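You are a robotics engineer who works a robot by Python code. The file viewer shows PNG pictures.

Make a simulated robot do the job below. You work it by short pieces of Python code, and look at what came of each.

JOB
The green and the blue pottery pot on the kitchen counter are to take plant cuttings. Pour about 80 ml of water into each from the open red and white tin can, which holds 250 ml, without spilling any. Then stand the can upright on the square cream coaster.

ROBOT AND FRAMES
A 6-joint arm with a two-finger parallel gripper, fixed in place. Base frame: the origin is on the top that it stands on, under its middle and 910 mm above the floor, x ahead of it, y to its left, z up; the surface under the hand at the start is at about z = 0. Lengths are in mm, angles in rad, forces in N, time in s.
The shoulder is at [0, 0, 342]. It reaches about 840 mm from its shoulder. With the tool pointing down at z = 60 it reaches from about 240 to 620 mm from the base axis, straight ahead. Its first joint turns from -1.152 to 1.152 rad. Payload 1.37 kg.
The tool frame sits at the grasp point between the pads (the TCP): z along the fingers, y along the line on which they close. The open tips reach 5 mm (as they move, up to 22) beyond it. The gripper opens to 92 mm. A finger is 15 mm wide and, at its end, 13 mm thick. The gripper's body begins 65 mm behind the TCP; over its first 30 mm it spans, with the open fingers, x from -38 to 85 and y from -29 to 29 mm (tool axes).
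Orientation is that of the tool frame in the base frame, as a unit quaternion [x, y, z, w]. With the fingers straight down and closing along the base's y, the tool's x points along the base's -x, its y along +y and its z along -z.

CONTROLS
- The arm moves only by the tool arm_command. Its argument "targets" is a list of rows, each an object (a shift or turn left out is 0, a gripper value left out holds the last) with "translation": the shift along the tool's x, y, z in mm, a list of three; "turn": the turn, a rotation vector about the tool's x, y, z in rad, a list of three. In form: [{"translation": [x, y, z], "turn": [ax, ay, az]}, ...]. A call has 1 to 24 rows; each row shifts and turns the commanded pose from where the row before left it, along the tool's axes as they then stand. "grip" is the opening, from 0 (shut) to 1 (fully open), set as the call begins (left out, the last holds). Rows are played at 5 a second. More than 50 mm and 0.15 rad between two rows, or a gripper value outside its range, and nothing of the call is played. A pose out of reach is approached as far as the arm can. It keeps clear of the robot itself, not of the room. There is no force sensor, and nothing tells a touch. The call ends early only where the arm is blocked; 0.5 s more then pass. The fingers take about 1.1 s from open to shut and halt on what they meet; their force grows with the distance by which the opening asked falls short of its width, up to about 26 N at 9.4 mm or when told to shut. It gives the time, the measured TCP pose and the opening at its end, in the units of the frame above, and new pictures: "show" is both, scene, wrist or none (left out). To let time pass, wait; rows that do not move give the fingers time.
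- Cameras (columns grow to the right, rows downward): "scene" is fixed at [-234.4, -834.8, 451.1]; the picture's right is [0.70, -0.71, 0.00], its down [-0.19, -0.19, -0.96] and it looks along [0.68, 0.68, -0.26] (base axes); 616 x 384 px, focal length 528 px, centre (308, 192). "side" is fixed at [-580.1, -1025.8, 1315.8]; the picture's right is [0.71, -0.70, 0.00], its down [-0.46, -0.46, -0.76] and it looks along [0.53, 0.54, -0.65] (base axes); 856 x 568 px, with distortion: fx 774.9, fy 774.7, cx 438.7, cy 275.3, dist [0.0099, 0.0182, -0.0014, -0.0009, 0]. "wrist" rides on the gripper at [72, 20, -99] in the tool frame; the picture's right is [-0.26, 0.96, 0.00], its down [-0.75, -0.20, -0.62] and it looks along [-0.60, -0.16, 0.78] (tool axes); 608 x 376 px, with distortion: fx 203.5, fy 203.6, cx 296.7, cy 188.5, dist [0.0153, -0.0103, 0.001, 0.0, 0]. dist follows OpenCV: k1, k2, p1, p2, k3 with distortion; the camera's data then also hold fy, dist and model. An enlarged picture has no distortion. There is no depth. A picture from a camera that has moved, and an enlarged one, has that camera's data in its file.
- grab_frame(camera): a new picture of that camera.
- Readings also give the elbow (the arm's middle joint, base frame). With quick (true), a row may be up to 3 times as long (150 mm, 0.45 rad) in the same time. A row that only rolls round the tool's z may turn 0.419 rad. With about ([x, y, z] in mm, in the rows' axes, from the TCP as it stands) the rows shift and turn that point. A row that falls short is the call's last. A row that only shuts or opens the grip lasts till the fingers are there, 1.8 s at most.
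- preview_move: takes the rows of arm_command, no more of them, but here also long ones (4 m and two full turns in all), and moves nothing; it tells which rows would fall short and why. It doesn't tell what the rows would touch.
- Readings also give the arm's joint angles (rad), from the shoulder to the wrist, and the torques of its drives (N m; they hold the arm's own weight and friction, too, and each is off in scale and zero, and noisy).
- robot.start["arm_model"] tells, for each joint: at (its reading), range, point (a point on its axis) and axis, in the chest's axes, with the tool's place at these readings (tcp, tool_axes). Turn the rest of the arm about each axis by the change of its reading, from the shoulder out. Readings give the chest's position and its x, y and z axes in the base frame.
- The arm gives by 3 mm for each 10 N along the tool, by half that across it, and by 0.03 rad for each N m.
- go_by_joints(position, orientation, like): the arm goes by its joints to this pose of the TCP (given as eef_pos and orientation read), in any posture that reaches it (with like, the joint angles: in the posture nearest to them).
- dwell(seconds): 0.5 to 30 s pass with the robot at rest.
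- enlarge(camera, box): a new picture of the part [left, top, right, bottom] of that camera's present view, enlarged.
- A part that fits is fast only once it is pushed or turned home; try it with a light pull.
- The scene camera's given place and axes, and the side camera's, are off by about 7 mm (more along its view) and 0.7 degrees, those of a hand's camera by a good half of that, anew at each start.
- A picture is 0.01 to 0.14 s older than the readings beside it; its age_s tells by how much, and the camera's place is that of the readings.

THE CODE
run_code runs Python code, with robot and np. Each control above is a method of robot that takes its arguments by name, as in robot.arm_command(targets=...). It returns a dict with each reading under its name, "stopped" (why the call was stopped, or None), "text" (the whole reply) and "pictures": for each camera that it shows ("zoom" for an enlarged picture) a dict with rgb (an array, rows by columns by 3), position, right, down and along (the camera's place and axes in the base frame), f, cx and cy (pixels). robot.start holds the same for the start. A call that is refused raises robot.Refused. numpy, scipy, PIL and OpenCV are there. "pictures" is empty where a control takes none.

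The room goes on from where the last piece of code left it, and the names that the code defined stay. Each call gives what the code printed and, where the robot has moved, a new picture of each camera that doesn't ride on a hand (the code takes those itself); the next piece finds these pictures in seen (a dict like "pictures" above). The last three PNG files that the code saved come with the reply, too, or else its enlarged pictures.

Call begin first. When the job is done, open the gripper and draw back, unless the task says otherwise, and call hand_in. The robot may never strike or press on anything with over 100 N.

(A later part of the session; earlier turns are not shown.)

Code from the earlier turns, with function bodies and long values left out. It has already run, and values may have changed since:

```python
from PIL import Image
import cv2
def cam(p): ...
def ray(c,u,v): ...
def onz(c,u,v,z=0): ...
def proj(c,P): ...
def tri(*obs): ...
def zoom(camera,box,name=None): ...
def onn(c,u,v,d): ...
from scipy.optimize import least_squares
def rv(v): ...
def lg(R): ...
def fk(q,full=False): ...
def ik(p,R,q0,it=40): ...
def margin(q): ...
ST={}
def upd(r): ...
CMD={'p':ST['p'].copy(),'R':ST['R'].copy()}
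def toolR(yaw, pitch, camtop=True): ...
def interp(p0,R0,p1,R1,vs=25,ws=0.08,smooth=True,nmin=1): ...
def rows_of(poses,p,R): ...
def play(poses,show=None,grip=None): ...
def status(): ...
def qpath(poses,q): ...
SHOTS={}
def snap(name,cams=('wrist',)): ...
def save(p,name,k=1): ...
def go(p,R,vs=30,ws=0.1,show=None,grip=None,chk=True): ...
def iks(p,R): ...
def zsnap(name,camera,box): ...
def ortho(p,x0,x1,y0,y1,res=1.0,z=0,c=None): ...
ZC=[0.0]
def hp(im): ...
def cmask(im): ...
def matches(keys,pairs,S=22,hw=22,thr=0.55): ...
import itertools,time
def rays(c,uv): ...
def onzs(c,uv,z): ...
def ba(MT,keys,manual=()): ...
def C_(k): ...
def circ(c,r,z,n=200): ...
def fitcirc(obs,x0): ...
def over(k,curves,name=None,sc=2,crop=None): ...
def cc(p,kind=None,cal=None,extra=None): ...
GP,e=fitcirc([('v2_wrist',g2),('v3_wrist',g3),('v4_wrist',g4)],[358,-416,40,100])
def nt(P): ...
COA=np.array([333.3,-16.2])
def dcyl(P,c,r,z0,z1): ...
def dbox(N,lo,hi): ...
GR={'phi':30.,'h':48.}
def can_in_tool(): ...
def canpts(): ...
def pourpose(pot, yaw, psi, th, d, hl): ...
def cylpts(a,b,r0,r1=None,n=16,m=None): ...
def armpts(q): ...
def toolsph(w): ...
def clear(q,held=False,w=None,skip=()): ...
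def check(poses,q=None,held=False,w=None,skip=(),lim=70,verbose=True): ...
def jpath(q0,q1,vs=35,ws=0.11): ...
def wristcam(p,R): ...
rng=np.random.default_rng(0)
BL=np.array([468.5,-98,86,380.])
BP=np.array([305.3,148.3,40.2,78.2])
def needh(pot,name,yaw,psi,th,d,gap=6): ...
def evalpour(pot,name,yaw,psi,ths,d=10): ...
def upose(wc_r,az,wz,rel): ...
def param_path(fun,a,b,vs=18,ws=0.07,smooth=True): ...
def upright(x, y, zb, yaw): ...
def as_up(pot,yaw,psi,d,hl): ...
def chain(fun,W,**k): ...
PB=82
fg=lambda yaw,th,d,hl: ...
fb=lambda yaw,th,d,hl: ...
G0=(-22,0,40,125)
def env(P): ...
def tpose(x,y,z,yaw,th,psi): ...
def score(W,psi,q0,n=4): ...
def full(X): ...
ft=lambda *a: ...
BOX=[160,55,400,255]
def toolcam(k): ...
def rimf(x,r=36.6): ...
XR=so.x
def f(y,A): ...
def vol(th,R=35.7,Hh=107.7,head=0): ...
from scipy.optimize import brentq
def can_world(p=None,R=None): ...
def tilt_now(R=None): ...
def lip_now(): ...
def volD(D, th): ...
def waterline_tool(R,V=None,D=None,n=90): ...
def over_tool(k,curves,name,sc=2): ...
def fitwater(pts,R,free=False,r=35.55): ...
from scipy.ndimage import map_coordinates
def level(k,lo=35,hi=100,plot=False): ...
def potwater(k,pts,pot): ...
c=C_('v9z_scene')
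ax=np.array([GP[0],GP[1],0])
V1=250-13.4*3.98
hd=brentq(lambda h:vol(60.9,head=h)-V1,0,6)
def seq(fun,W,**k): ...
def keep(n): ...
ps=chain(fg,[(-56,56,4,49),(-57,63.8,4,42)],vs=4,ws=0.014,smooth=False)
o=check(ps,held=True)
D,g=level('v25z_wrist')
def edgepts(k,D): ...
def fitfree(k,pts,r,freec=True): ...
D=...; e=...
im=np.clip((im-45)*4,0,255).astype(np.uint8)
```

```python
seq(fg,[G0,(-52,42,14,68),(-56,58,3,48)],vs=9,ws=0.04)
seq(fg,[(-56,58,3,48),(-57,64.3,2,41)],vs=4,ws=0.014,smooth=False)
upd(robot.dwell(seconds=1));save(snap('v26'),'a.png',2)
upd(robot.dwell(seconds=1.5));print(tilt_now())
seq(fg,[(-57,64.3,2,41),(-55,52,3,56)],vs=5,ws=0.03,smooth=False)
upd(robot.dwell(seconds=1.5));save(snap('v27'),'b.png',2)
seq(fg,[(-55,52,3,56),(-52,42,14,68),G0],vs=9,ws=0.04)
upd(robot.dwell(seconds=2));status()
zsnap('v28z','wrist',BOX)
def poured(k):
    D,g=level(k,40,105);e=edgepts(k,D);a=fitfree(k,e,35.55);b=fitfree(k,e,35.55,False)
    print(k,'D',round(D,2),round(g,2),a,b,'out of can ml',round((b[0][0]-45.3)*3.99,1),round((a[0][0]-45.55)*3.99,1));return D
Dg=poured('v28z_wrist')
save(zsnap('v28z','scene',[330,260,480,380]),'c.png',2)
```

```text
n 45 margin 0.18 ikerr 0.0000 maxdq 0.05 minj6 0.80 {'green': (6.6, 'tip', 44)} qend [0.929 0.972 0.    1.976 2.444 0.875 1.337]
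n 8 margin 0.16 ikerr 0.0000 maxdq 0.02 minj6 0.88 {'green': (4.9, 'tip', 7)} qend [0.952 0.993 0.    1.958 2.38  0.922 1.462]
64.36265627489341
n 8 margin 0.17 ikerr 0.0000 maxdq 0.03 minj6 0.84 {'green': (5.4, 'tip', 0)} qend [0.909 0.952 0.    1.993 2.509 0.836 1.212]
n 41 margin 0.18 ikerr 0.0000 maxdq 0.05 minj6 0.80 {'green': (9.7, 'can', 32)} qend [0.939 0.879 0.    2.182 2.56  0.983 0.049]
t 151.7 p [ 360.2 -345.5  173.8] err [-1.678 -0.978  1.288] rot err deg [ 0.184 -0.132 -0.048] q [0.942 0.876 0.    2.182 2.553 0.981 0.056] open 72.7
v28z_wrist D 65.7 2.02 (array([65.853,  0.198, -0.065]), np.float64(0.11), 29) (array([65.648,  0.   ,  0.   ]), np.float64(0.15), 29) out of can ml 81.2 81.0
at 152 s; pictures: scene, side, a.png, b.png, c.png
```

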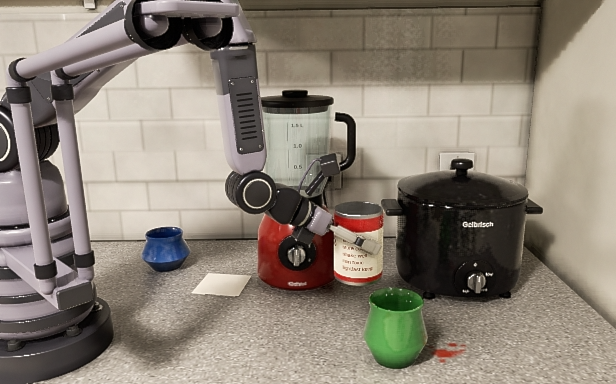

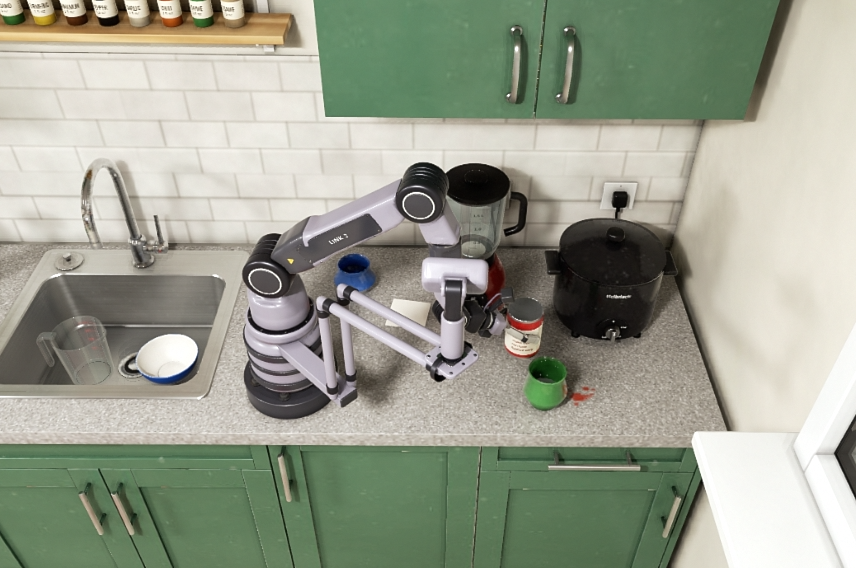

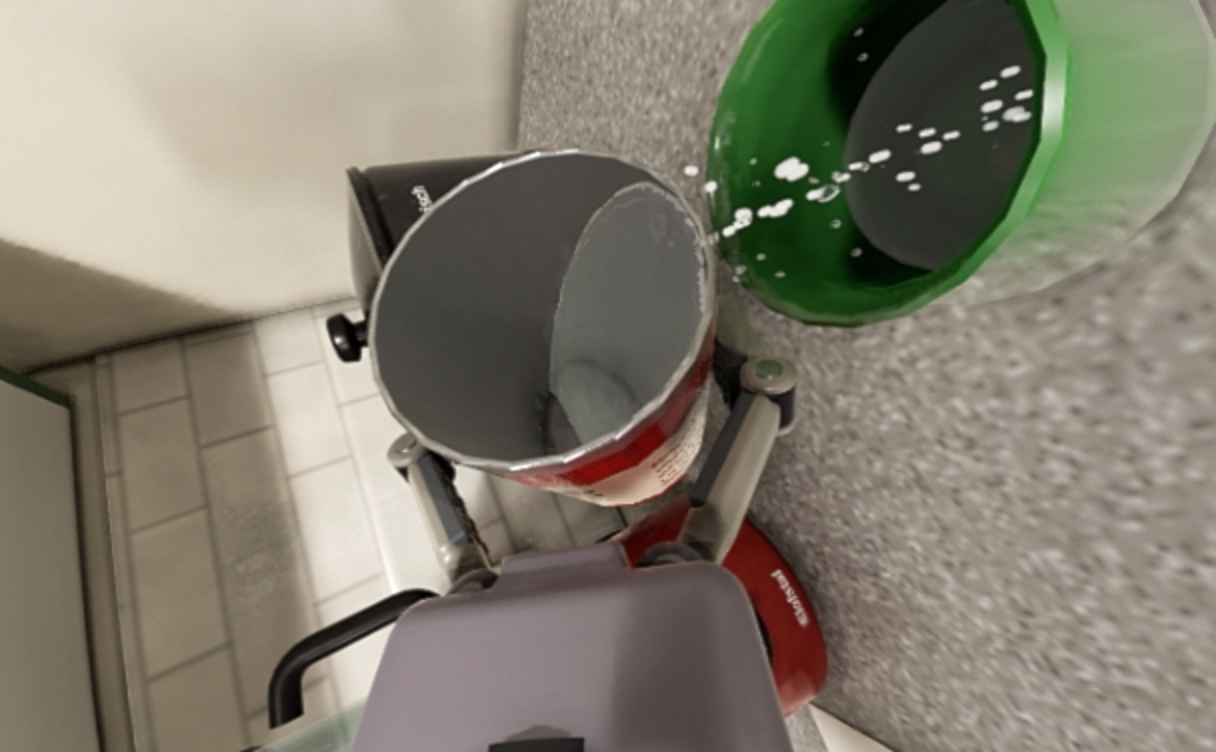

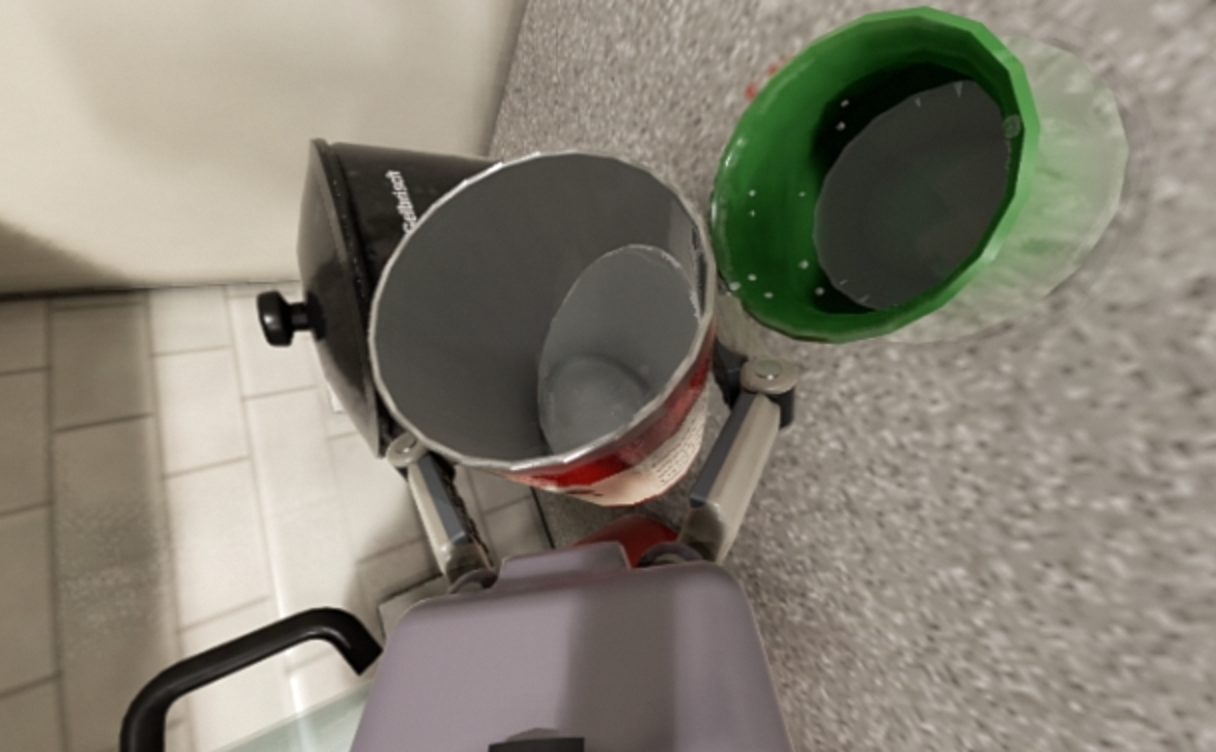

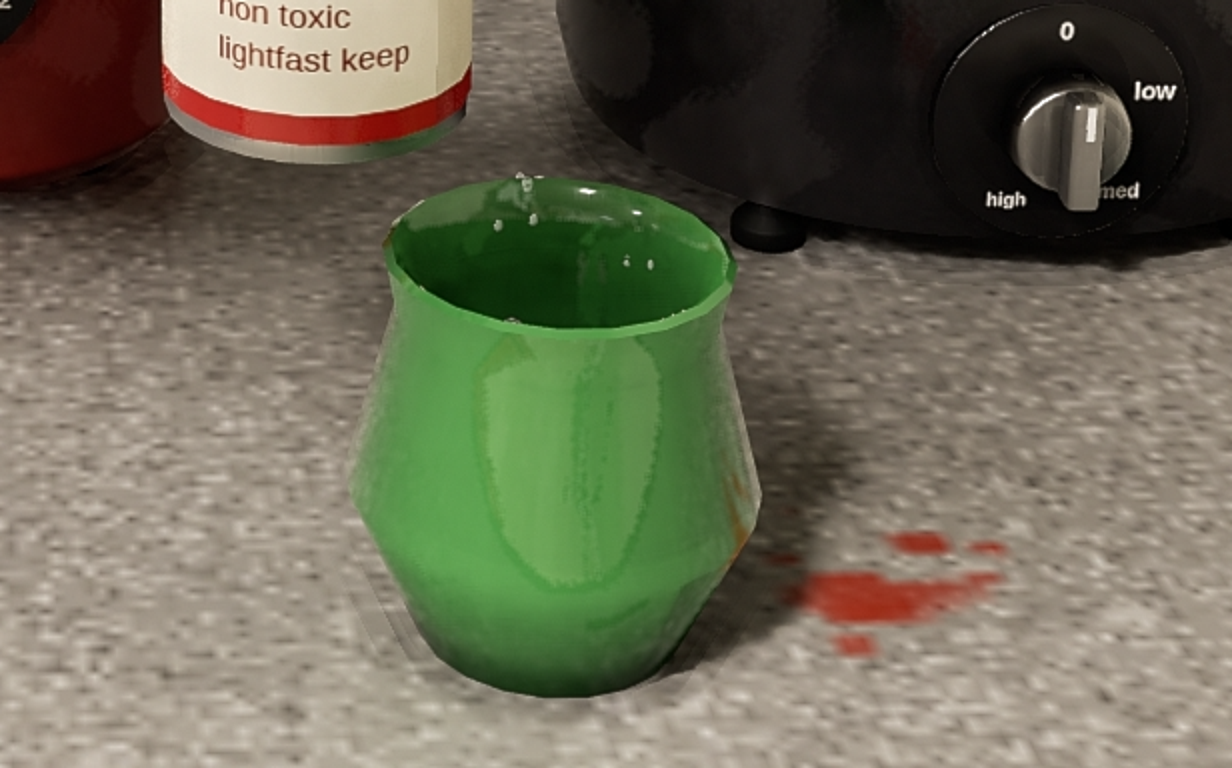

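```python
ft=lambda *a:tpose(*a,PB)
def score(W,q0,n=4):
    q=q0;ds=[];L=0
    for a,b in zip(W,W[1:]):
        for u in np.arange(1,n+1)/n:
            p,R=ft(*(np.array(a)*(1-u)+np.array(b)*u));q1,e=ik(p,R,q);L+=np.linalg.norm(q1-q);q=q1
            if e>1e-3: return -999
            cl=clear(q,True)
            ds+= [cl['cab'][0],cl['blender'][0],cl['blue'][0]*2.5+20,cl['green'][0]*2+15,cl['counter'][0]*1.3,cl['wall'][0],cl['mast'][0],cl['base'][0],margin(q)*330]
    ds=np.array(ds);return -4*np.log(np.exp(-ds/4).sum())-1.0*L
BS=(84,58,6,50)
E_=list(fb(*BS)[0])+[BS[0],BS[1]]
S_=list(CMD['p'])+[-22,0]
print(np.degrees(lg(ft(*S_)[1]@CMD['R'].T)))
X=np.array([[350,-270,150,5,0],[295,-140,112,42,0],[296,10,103,65,2],[405,105,117,63,46]],float)
def full(X): return [S_]+[list(x) for x in X]+[E_]
q0=ST['q'].copy();bs_=score(full(X),q0);print(bs_);t0=time.time()
while time.time()-t0<70:
    Y=X+rng.normal(size=X.shape)*[6,6,4,3,3]*(rng.random(X.shape)<0.25);Y[:,4]=np.clip(Y[:,4],0,48);Y[:2,4]=0
    s_=score(full(Y),q0)
    if s_>bs_: X,bs_=Y,s_
print(X,bs_)
q=q0
for a,b in zip(full(X),full(X)[1:]): q=check(chain(ft,[a,b]),q,True)['q']
check(chain(fb,[BS,(84,64,5,43),(84,75,4,33)],vs=3,ws=0.02),q,True);
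```

```text
[0. 0. 0.]
20.634337328323326
[[ 326.914 -263.366  145.847  -12.851    0.   ]
 [ 288.958 -122.205   99.201   30.413    0.   ]
 [ 292.722    1.052  103.88    66.449    4.434]
 [ 412.56   113.925  113.51    63.397   47.683]] 26.61618595895946
n 8 margin 0.16 ikerr 0.0000 maxdq 0.04 minj6 0.99 {'blender': (62.8, 'can', 7), 'green': (13.4, 'can', 0), 'mast': (55.6, 'upper', 7)} qend [ 0.946  0.957  0.     2.407  2.486  1.222 -0.157]
n 17 margin 0.12 ikerr 0.0000 maxdq 0.06 minj6 1.13 {'counter': (37.5, 'can', 16), 'blender': (36.8, 'can', 8), 'mast': (44.9, 'upper', 9)} qend [ 0.965  1.135  0.     2.421  1.863  1.128 -0.463]
n 14 margin 0.14 ikerr 0.0000 maxdq 0.04 minj6 1.03 {'counter': (37.5, 'can', 0), 'blender': (47.5, 'tip', 6), 'blue': (59.7, 'can', 13), 'mast': (52.2, 'upper', 0)} qend [ 0.599  1.102  0.     2.392  1.64   1.029 -0.501]
n 17 margin 0.13 ikerr 0.0000 maxdq 0.08 minj6 1.03 {'cab': (47.4, 'elbow', 5), 'wall': (67.9, 'can', 16), 'counter': (36.6, 'can', 6), 'blender': (37.8, 'fore', 9), 'blue': (16.4, 'tip', 10)} qend [-0.031  1.117  0.     2.358  2.584  1.412 -1.135]
n 9 margin 0.16 ikerr 0.0000 maxdq 0.06 minj6 1.41 {'cab': (45.8, 'elbow', 8), 'wall': (68.0, 'can', 0), 'counter': (45.4, 'can', 0), 'blender': (48.5, 'fore0', 8), 'blue': (8.4, 'tip', 7)} qend [ 0.048  1.094  0.     2.407  2.242  1.411 -1.426]
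n 23 margin 0.13 ikerr 0.0000 maxdq 0.02 minj6 1.41 {'cab': (46.3, 'elbow', 0), 'wall': (69.9, 'can', 1), 'blender': (37.6, 'fore0', 22), 'blue': (6.4, 'fing', 22)} qend [ 0.028  1.197  0.     2.438  2.3    1.65  -1.781]
at 152 s; pictures: none, as the robot has not moved
```

```python
WT=full(X)
seq(ft,WT[0:3],vs=12,ws=0.05);status()
p=snap('v29',('wrist','scene','side'))
over('v29_wrist',[circ(BP,BP[2],BP[3],60),circ(BL,86,15,80),circ(COA,37,1,40)],'a.png')
over('v29_scene',[P for P,n in armpts(ST['q'])],'b.png')
```

```text
n 35 margin 0.12 ikerr 0.0000 maxdq 0.04 minj6 0.99 {'counter': (37.5, 'can', 34), 'blender': (36.8, 'can', 23), 'green': (13.4, 'can', 1)} qend [ 0.965  1.135  0.     2.421  1.863  1.128 -0.463]
t 159.4 p [ 288.3 -121.6  100.2] err [-0.658  0.605  0.999] rot err deg [ 0.054 -0.116 -0.016] q [ 0.965  1.133  0.     2.426  1.866  1.129 -0.464] open 72.7
at 159 s; pictures: scene, side, a.png, b.png
```

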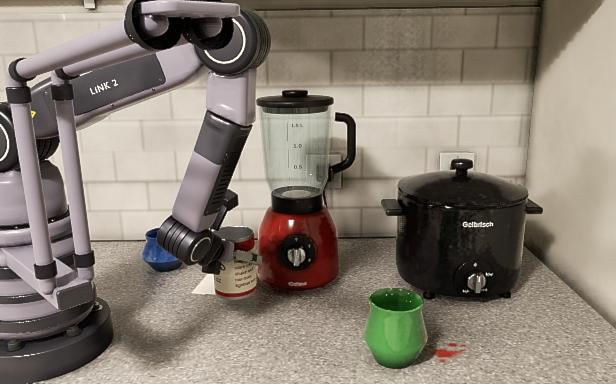

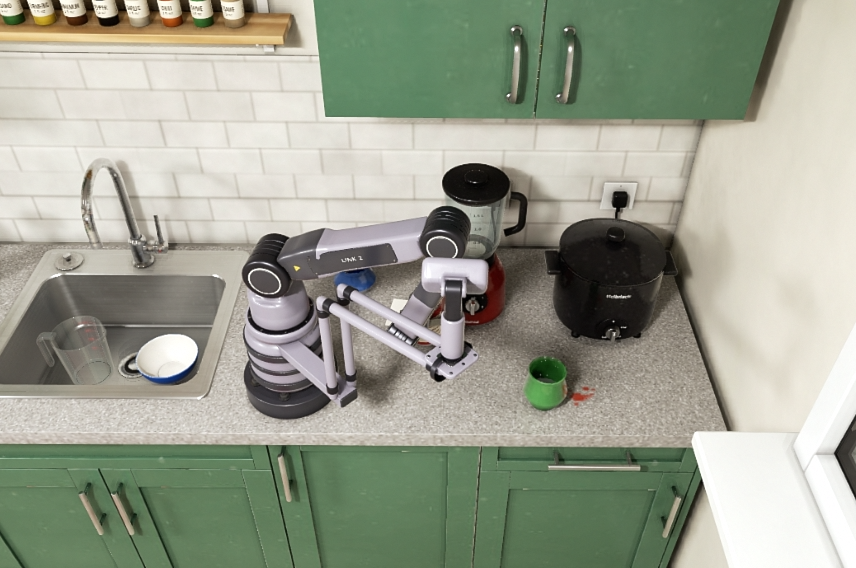

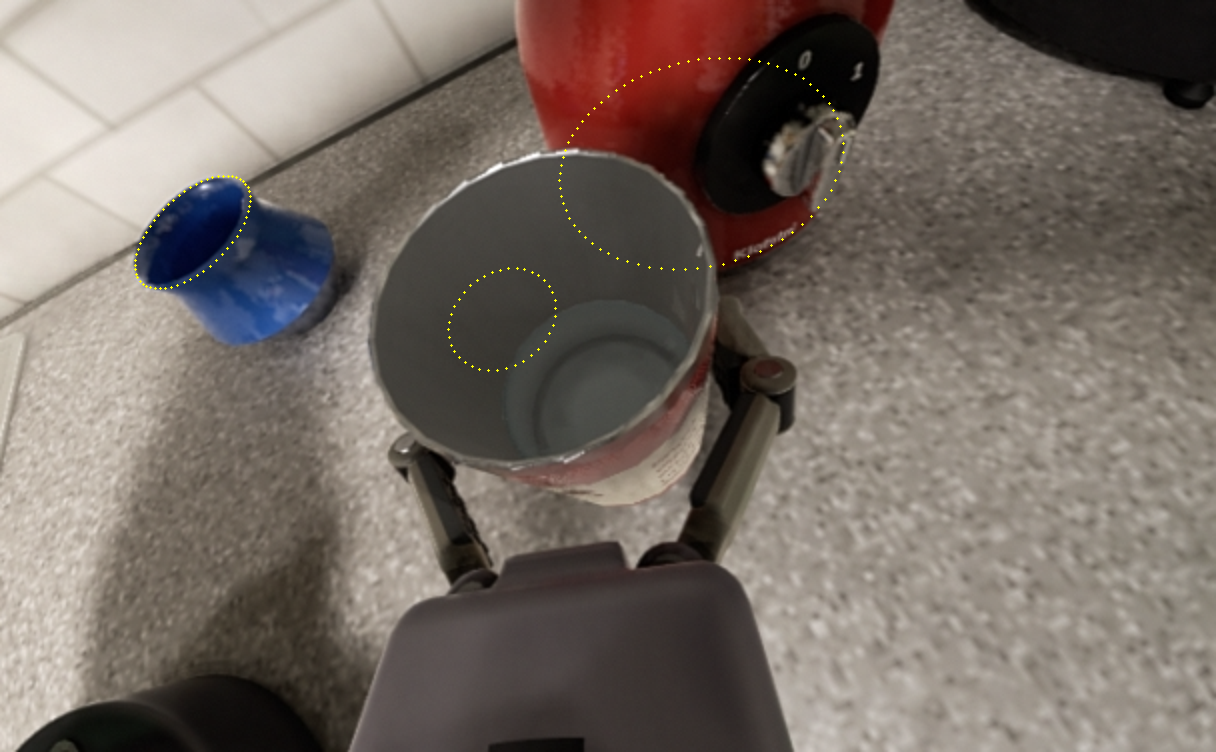

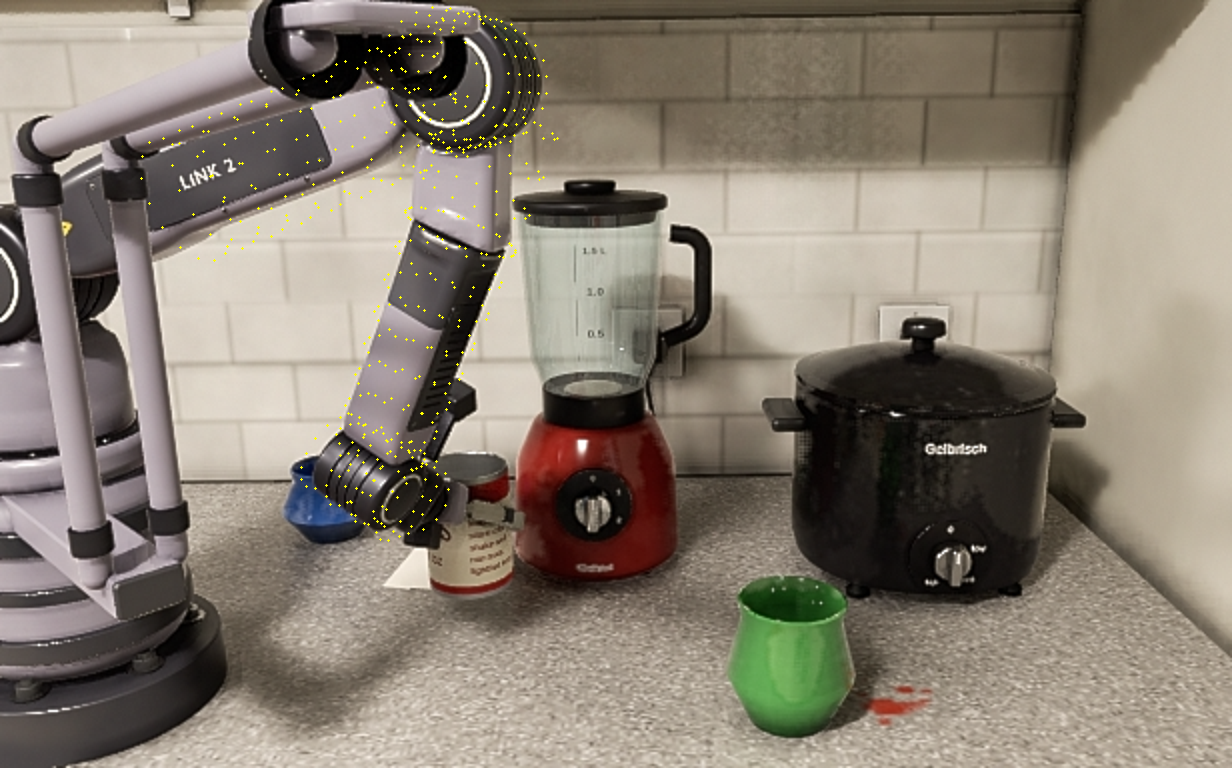

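```python
mid=list(np.array(WT[3])*.55+np.array(WT[4])*.45)
seq(ft,[WT[2],WT[3]],vs=12,ws=0.05);status();snap('v30',('wrist','scene','side'))
seq(ft,[WT[3],mid],vs=8,ws=0.04);status()
p=snap('v31',('wrist','scene','side'))
over('v31_wrist',[circ(BP,BP[2],BP[3],60),circ(BL,86,15,80)],'a.png')
save(zsnap('v31z','scene',[100,0,400,310]),'b.png',2)
print(ST['r']['joint torques'])
```

```text
n 19 margin 0.14 ikerr 0.0000 maxdq 0.03 minj6 1.03 {'counter': (37.5, 'can', 0)} qend [ 0.599  1.102  0.     2.392  1.64   1.029 -0.501]
t 163.6 p [291.6   2.5 105.1] err [-1.122  1.448  1.22 ] rot err deg [ 0.124  0.086 -0.005] q [ 0.6    1.1    0.     2.395  1.635  1.028 -0.499] open 72.7
n 14 margin 0.13 ikerr 0.0000 maxdq 0.05 minj6 1.03 {'counter': (36.7, 'can', 8), 'blue': (27.9, 'tip', 13)} qend [ 0.314  1.099  0.     2.435  2.106  1.217 -0.875]
t 166.7 p [346.5  51.3 109.7] err [-0.149 -0.545  1.487] rot err deg [0.177 0.375 0.162] q [ 0.318  1.091  0.     2.436  2.096  1.21  -0.864] open 72.7
[-0.27, -11.92, -0.3, 1.06, -0.3, 0.87, -0.09]
at 167 s; pictures: scene, side, a.png, b.png
```

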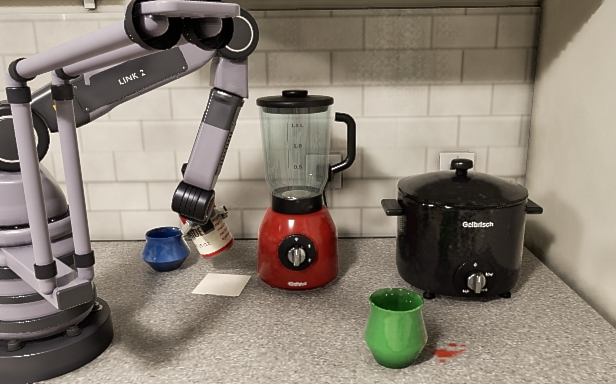

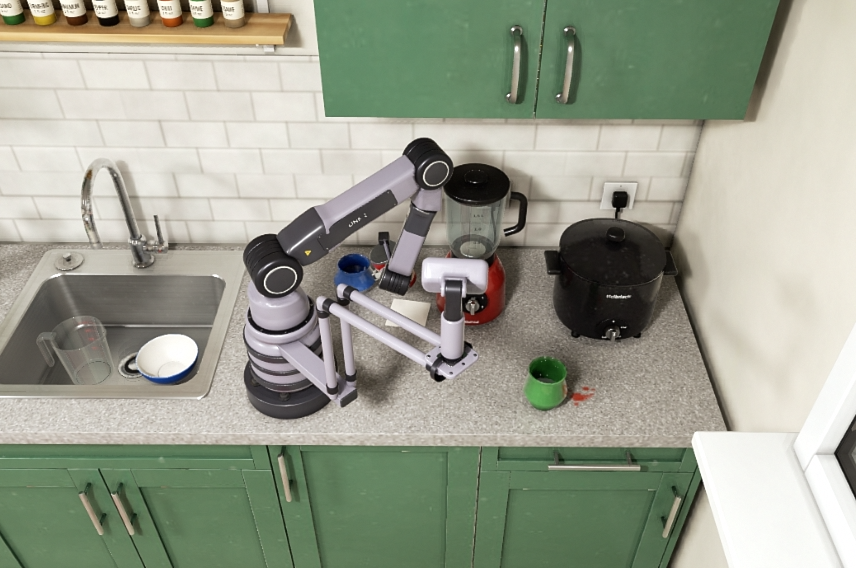

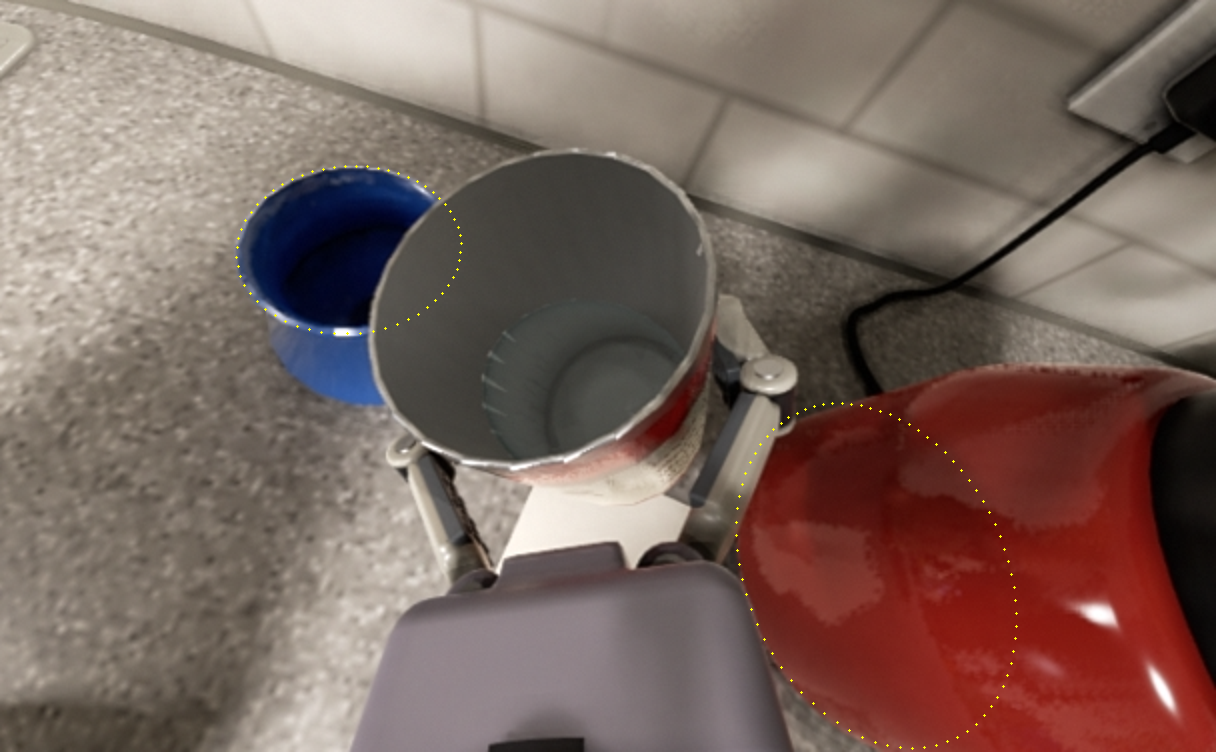

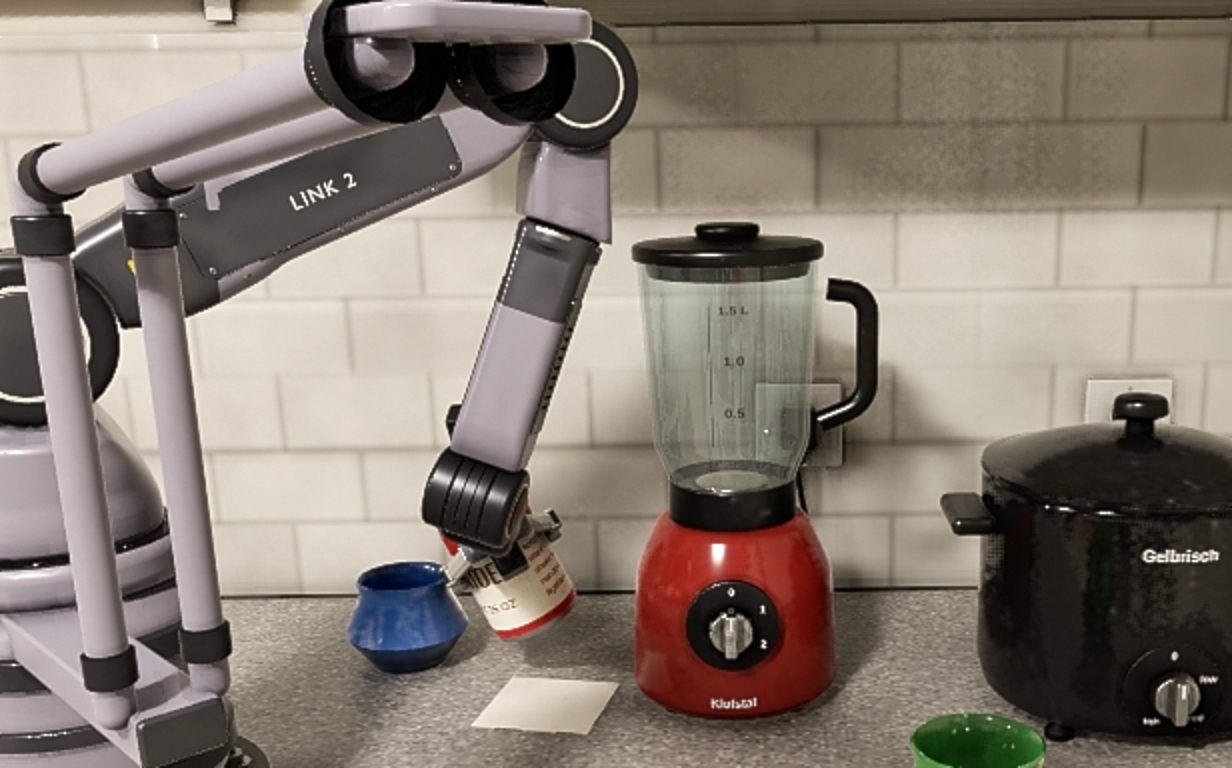

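```python
seq(ft,[mid,WT[4]],vs=8,ws=0.04);status();snap('v32',('wrist','scene','side'))
seq(ft,[WT[4],WT[5]],vs=6,ws=0.03);upd(robot.dwell(seconds=1));status();print(tilt_now(),lip_now()-[BP[0],BP[1],BP[3]])
p=snap('v33',('wrist','scene','side'));L=lip_now()
over('v33_wrist',[circ(BP,BP[2],BP[3],60),np.array([[L[0],L[1],z] for z in np.arange(BP[3],L[2],3)])],'a.png')
save(zsnap('v33z','scene',[120,170,260,290]),'b.png',2)
zsnap('v33z','wrist',BOX);over_tool('v33z_wrist',[waterline_tool(ST['R'],169,n=60),rimf(XR)],'c.png')
```

```text
n 17 margin 0.13 ikerr 0.0000 maxdq 0.04 minj6 1.22 {'counter': (36.8, 'can', 0), 'blender': (37.7, 'fore0', 6), 'blue': (16.2, 'tip', 7)} qend [-0.031  1.117  0.     2.358  2.584  1.412 -1.135]
t 170.1 p [409.7 113.6 115.9] err [-2.86  -0.325  2.39 ] rot err deg [ 0.146 -0.027  0.233] q [-0.028  1.114  0.     2.361  2.576  1.414 -1.134] open 72.7
n 21 margin 0.16 ikerr 0.0000 maxdq 0.02 minj6 1.41 {'blue': (8.4, 'tip', 17)} qend [ 0.048  1.094  0.     2.407  2.242  1.411 -1.426]
t 175.4 p [369.7 132.1 136.4] err [ 0.217 -0.298  2.152] rot err deg [ 0.199  0.235 -0.303] q [ 0.051  1.086  0.     2.412  2.241  1.407 -1.419] open 72.7
57.72375948288118 [ 6.066 -1.519 52.442]
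at 175 s; pictures: scene, side, a.png, b.png, c.png
```

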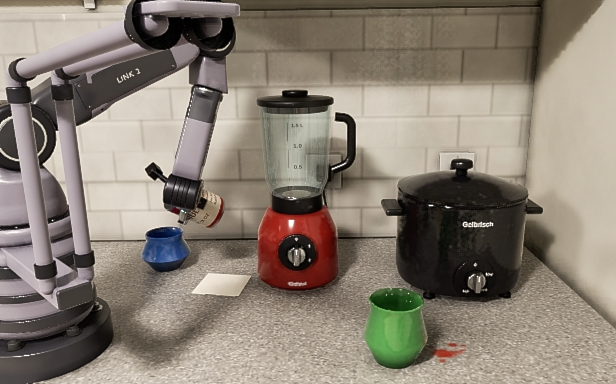

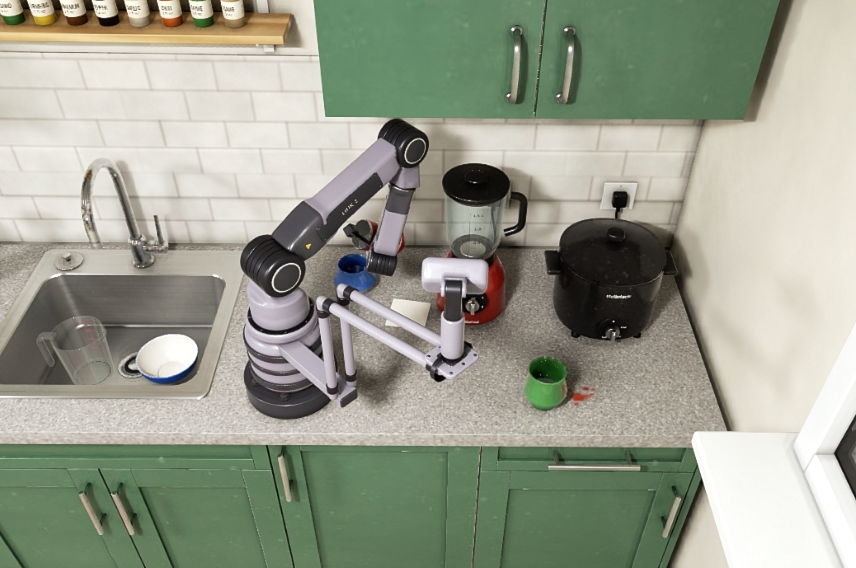

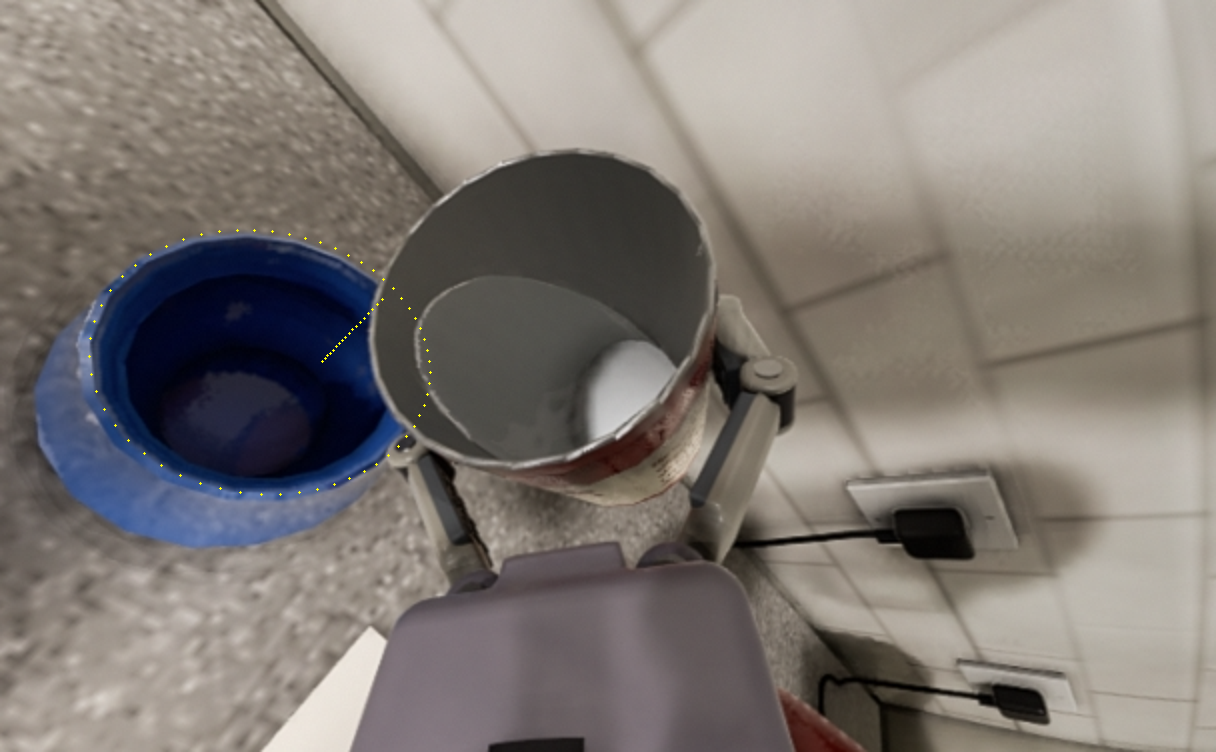

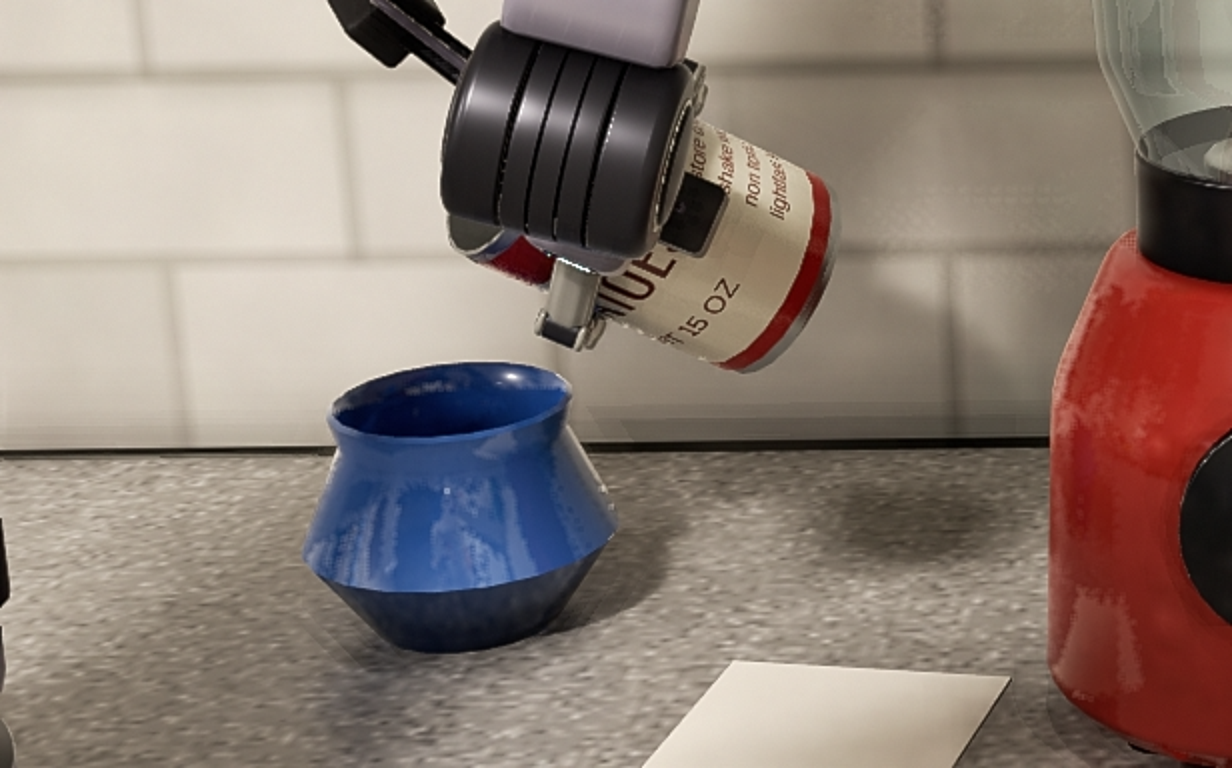

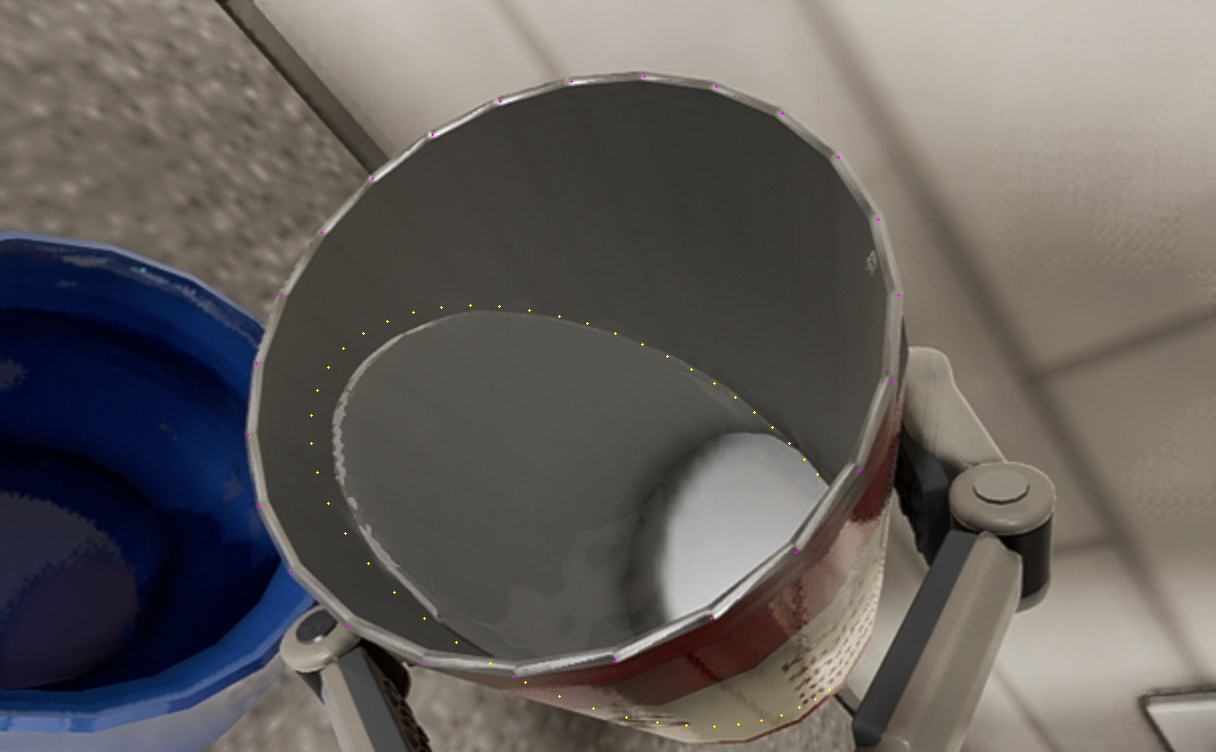

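```python
b33=np.array([(80,345),(92,302),(130,265),(190,240),(250,233),(310,243),(360,265),(85,390),(110,435),(160,475),(220,497),(285,500),(345,480)])/2-.25
P=onzs(C_('v33_wrist'),b33,BP[3]);so=least_squares(lambda y:np.linalg.norm(P[:,:2]-y[:2],axis=1)-y[2],BP[:3]);print(so.x,so.fun.std())
BP[:2]=0.3*BP[:2]+0.7*so.x[:2];print(BP)
B1=(84,62,5,44)
ps=interp(CMD['p'],CMD['R'],*fb(*B1),vs=3,ws=0.02);check(ps,held=True);play(ps)
B2=(84,69,5,36)
ps=chain(fb,[B1,B2],vs=3,ws=0.0105,smooth=False);check(ps,held=True)
play(ps,show='both');keep('v34');status();print(tilt_now(),lip_now()-[BP[0],BP[1],BP[3]])
save(SHOTS['v34_wrist'],'a.png',2);save(zsnap('v34z','scene',[120,170,260,290]),'b.png',2)
```

```text
[303.835 147.136  40.189] 0.37077181153115235
[304.275 147.485  40.2    78.2  ]
n 6 margin 0.15 ikerr 0.0000 maxdq 0.02 minj6 1.41 {'cab': (46.5, 'elbow', 0), 'blender': (45.4, 'fore0', 5), 'blue': (6.0, 'tip', 5)} qend [ 0.046  1.123  0.     2.418  2.261  1.47  -1.52 ]
n 12 margin 0.14 ikerr 0.0000 maxdq 0.02 minj6 1.48 {'cab': (56.8, 'elbow', 0), 'blender': (40.9, 'fore0', 11), 'blue': (5.0, 'fing', 11)} qend [ 0.039  1.168  0.     2.427  2.285  1.567 -1.664]
t 179.7 p [365.2 131.9 134.3] err [-0.096 -0.472  2.691] rot err deg [-0.023  0.342  0.016] q [ 0.04   1.159  0.     2.431  2.283  1.56  -1.655] open 72.7
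68.6738943676869 [ 4.666 -1.635 39.021]
at 180 s; pictures: scene, side, a.png, b.png
```

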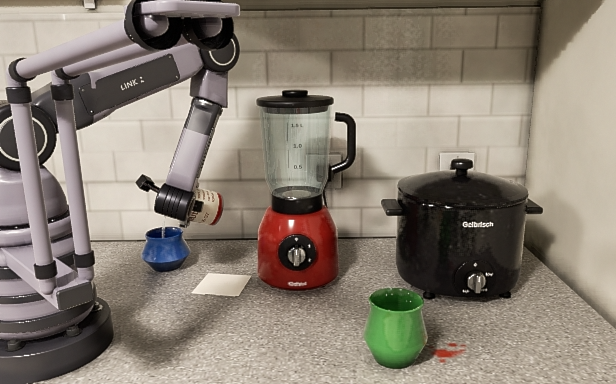

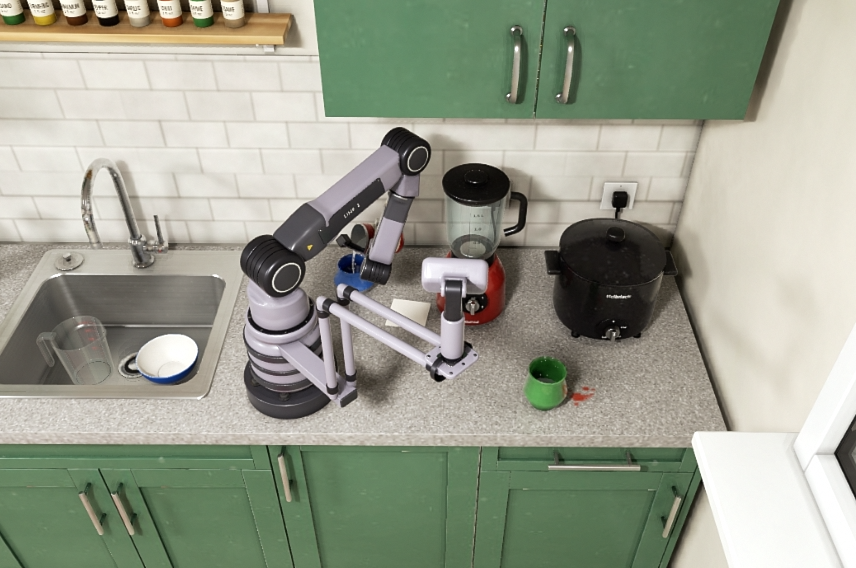

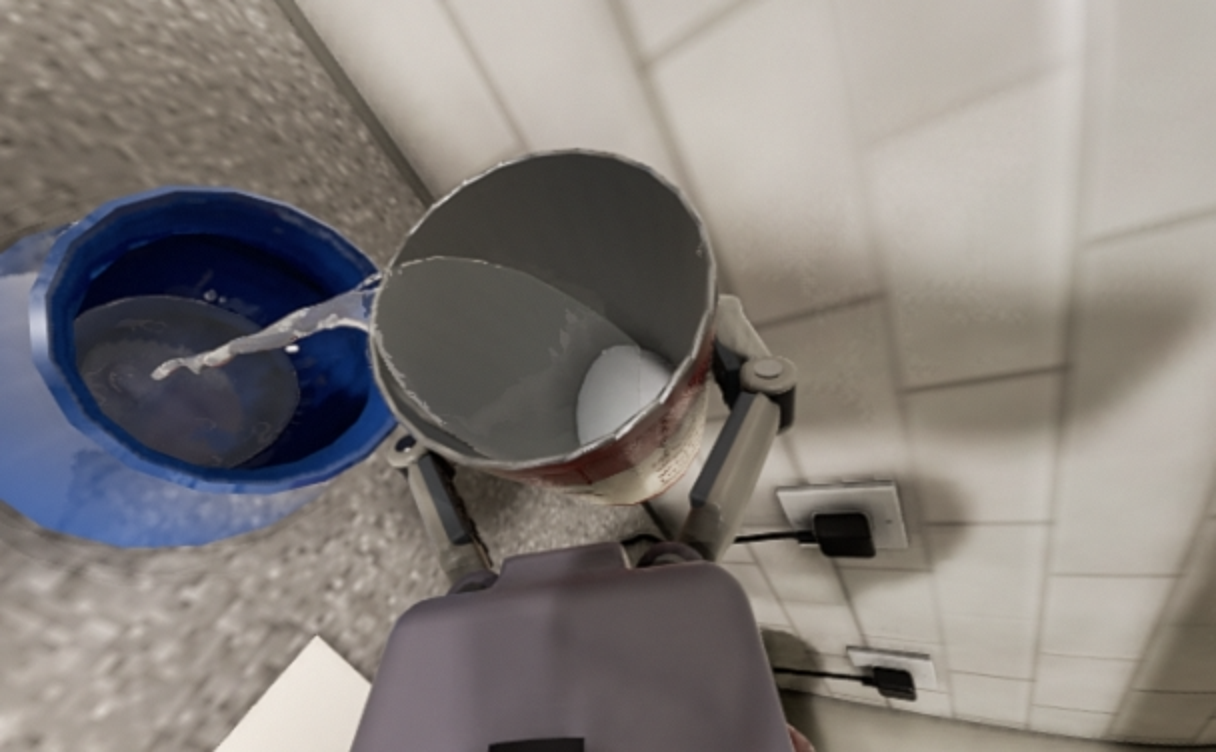

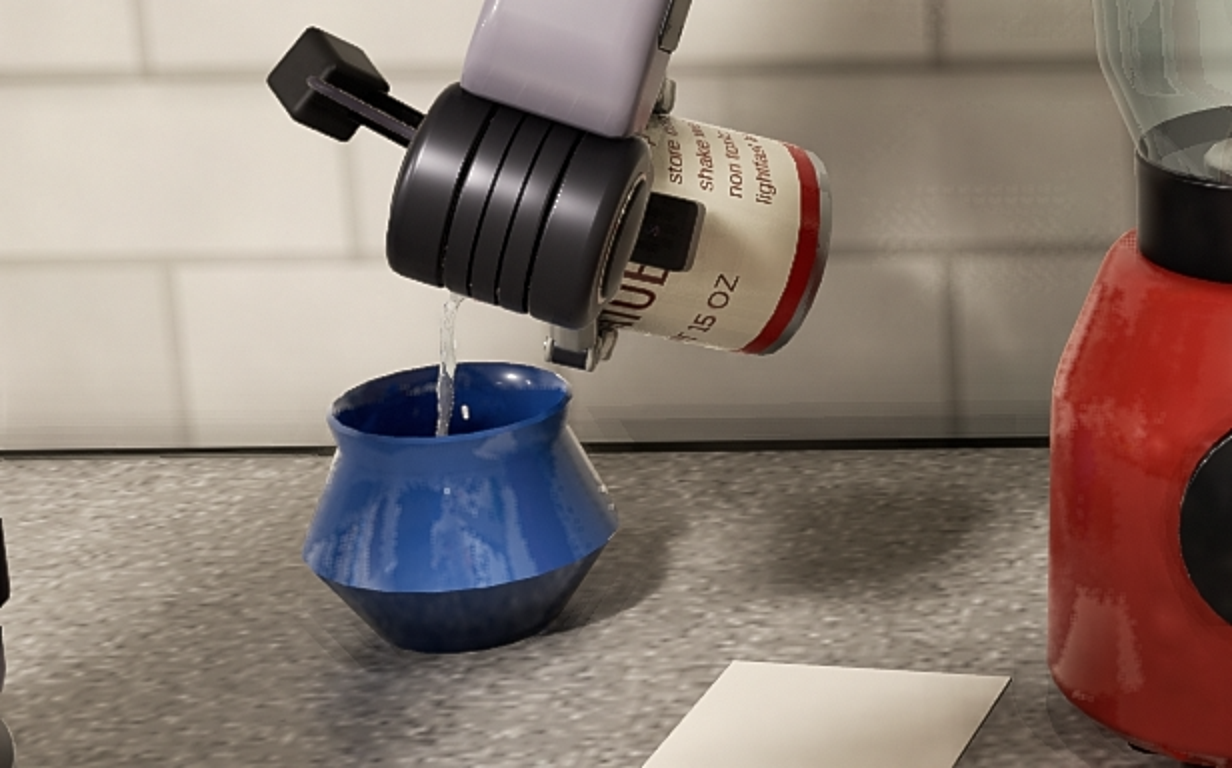

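```python
B3=(84,74.3,5,32)
ps=chain(fb,[B2,B3],vs=3,ws=0.0105,smooth=False);check(ps,held=True)
play(ps,show='both');keep('v35');status();save(SHOTS['v35_wrist'],'a.png',2)
upd(robot.dwell(seconds=3));print(tilt_now());zsnap('v36z','wrist',BOX)
seq(fb,[B3,(84,60,4,48)],vs=5,ws=0.03,smooth=False)
upd(robot.dwell(seconds=2));save(snap('v37'),'b.png',2)
E2=list(CMD['p'])+[84,60];UP=WT[3][:4]+[0]
seq(ft,[E2,WT[4]],vs=6,ws=0.03)
seq(ft,[WT[4],UP],vs=9,ws=0.04)
upd(robot.dwell(seconds=2));status();print(tilt_now())
zsnap('v38z','wrist',BOX);Db=poured('v38z_wrist')
over_tool('v38z_wrist',[waterline_tool(ST['R'],D=Db,n=40),rimf(XR)],'c.png')
```

```text
n 9 margin 0.13 ikerr 0.0000 maxdq 0.02 minj6 1.58 {'blender': (36.3, 'fore0', 8), 'blue': (5.0, 'fing', 0)} qend [ 0.033  1.198  0.     2.434  2.295  1.64  -1.77 ]
t 186.3 p [363.9 132.2 136.3] err [ 0.404 -0.62   3.42 ] rot err deg [-0.007 -0.108  0.166] q [ 0.033  1.19   0.     2.438  2.293  1.639 -1.77 ] open 72.7
74.40642112302372
n 9 margin 0.13 ikerr 0.0000 maxdq 0.03 minj6 1.44 {'blender': (38.4, 'fore0', 0), 'blue': (5.7, 'fing', 0)} qend [ 0.048  1.107  0.     2.421  2.252  1.444 -1.479]
n 21 margin 0.15 ikerr 0.0000 maxdq 0.02 minj6 1.41 {'blue': (7.6, 'tip', 1)} qend [-0.031  1.117  0.     2.358  2.584  1.412 -1.135]
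n 32 margin 0.14 ikerr 0.0000 maxdq 0.05 minj6 1.02 {'counter': (37.2, 'can', 15), 'blender': (37.3, 'fore', 12), 'blue': (15.7, 'tip', 11)} qend [ 0.597  1.102  0.     2.365  1.579  1.022 -0.378]
t 208.0 p [293.    0.8 106.4] err [ 0.278 -0.252  2.52 ] rot err deg [ 0.253 -0.116 -0.114] q [ 0.599  1.096  0.     2.37   1.578  1.026 -0.379] open 72.7
0.2782032715419722
v38z_wrist D 87.1 1.82 (array([87.297,  0.36 , -0.034]), np.float64(0.07), 27) (array([86.82,  0.  ,  0.  ]), np.float64(0.14), 27) out of can ml 165.7 166.6
at 208 s; pictures: scene, side, a.png, b.png, c.png
```

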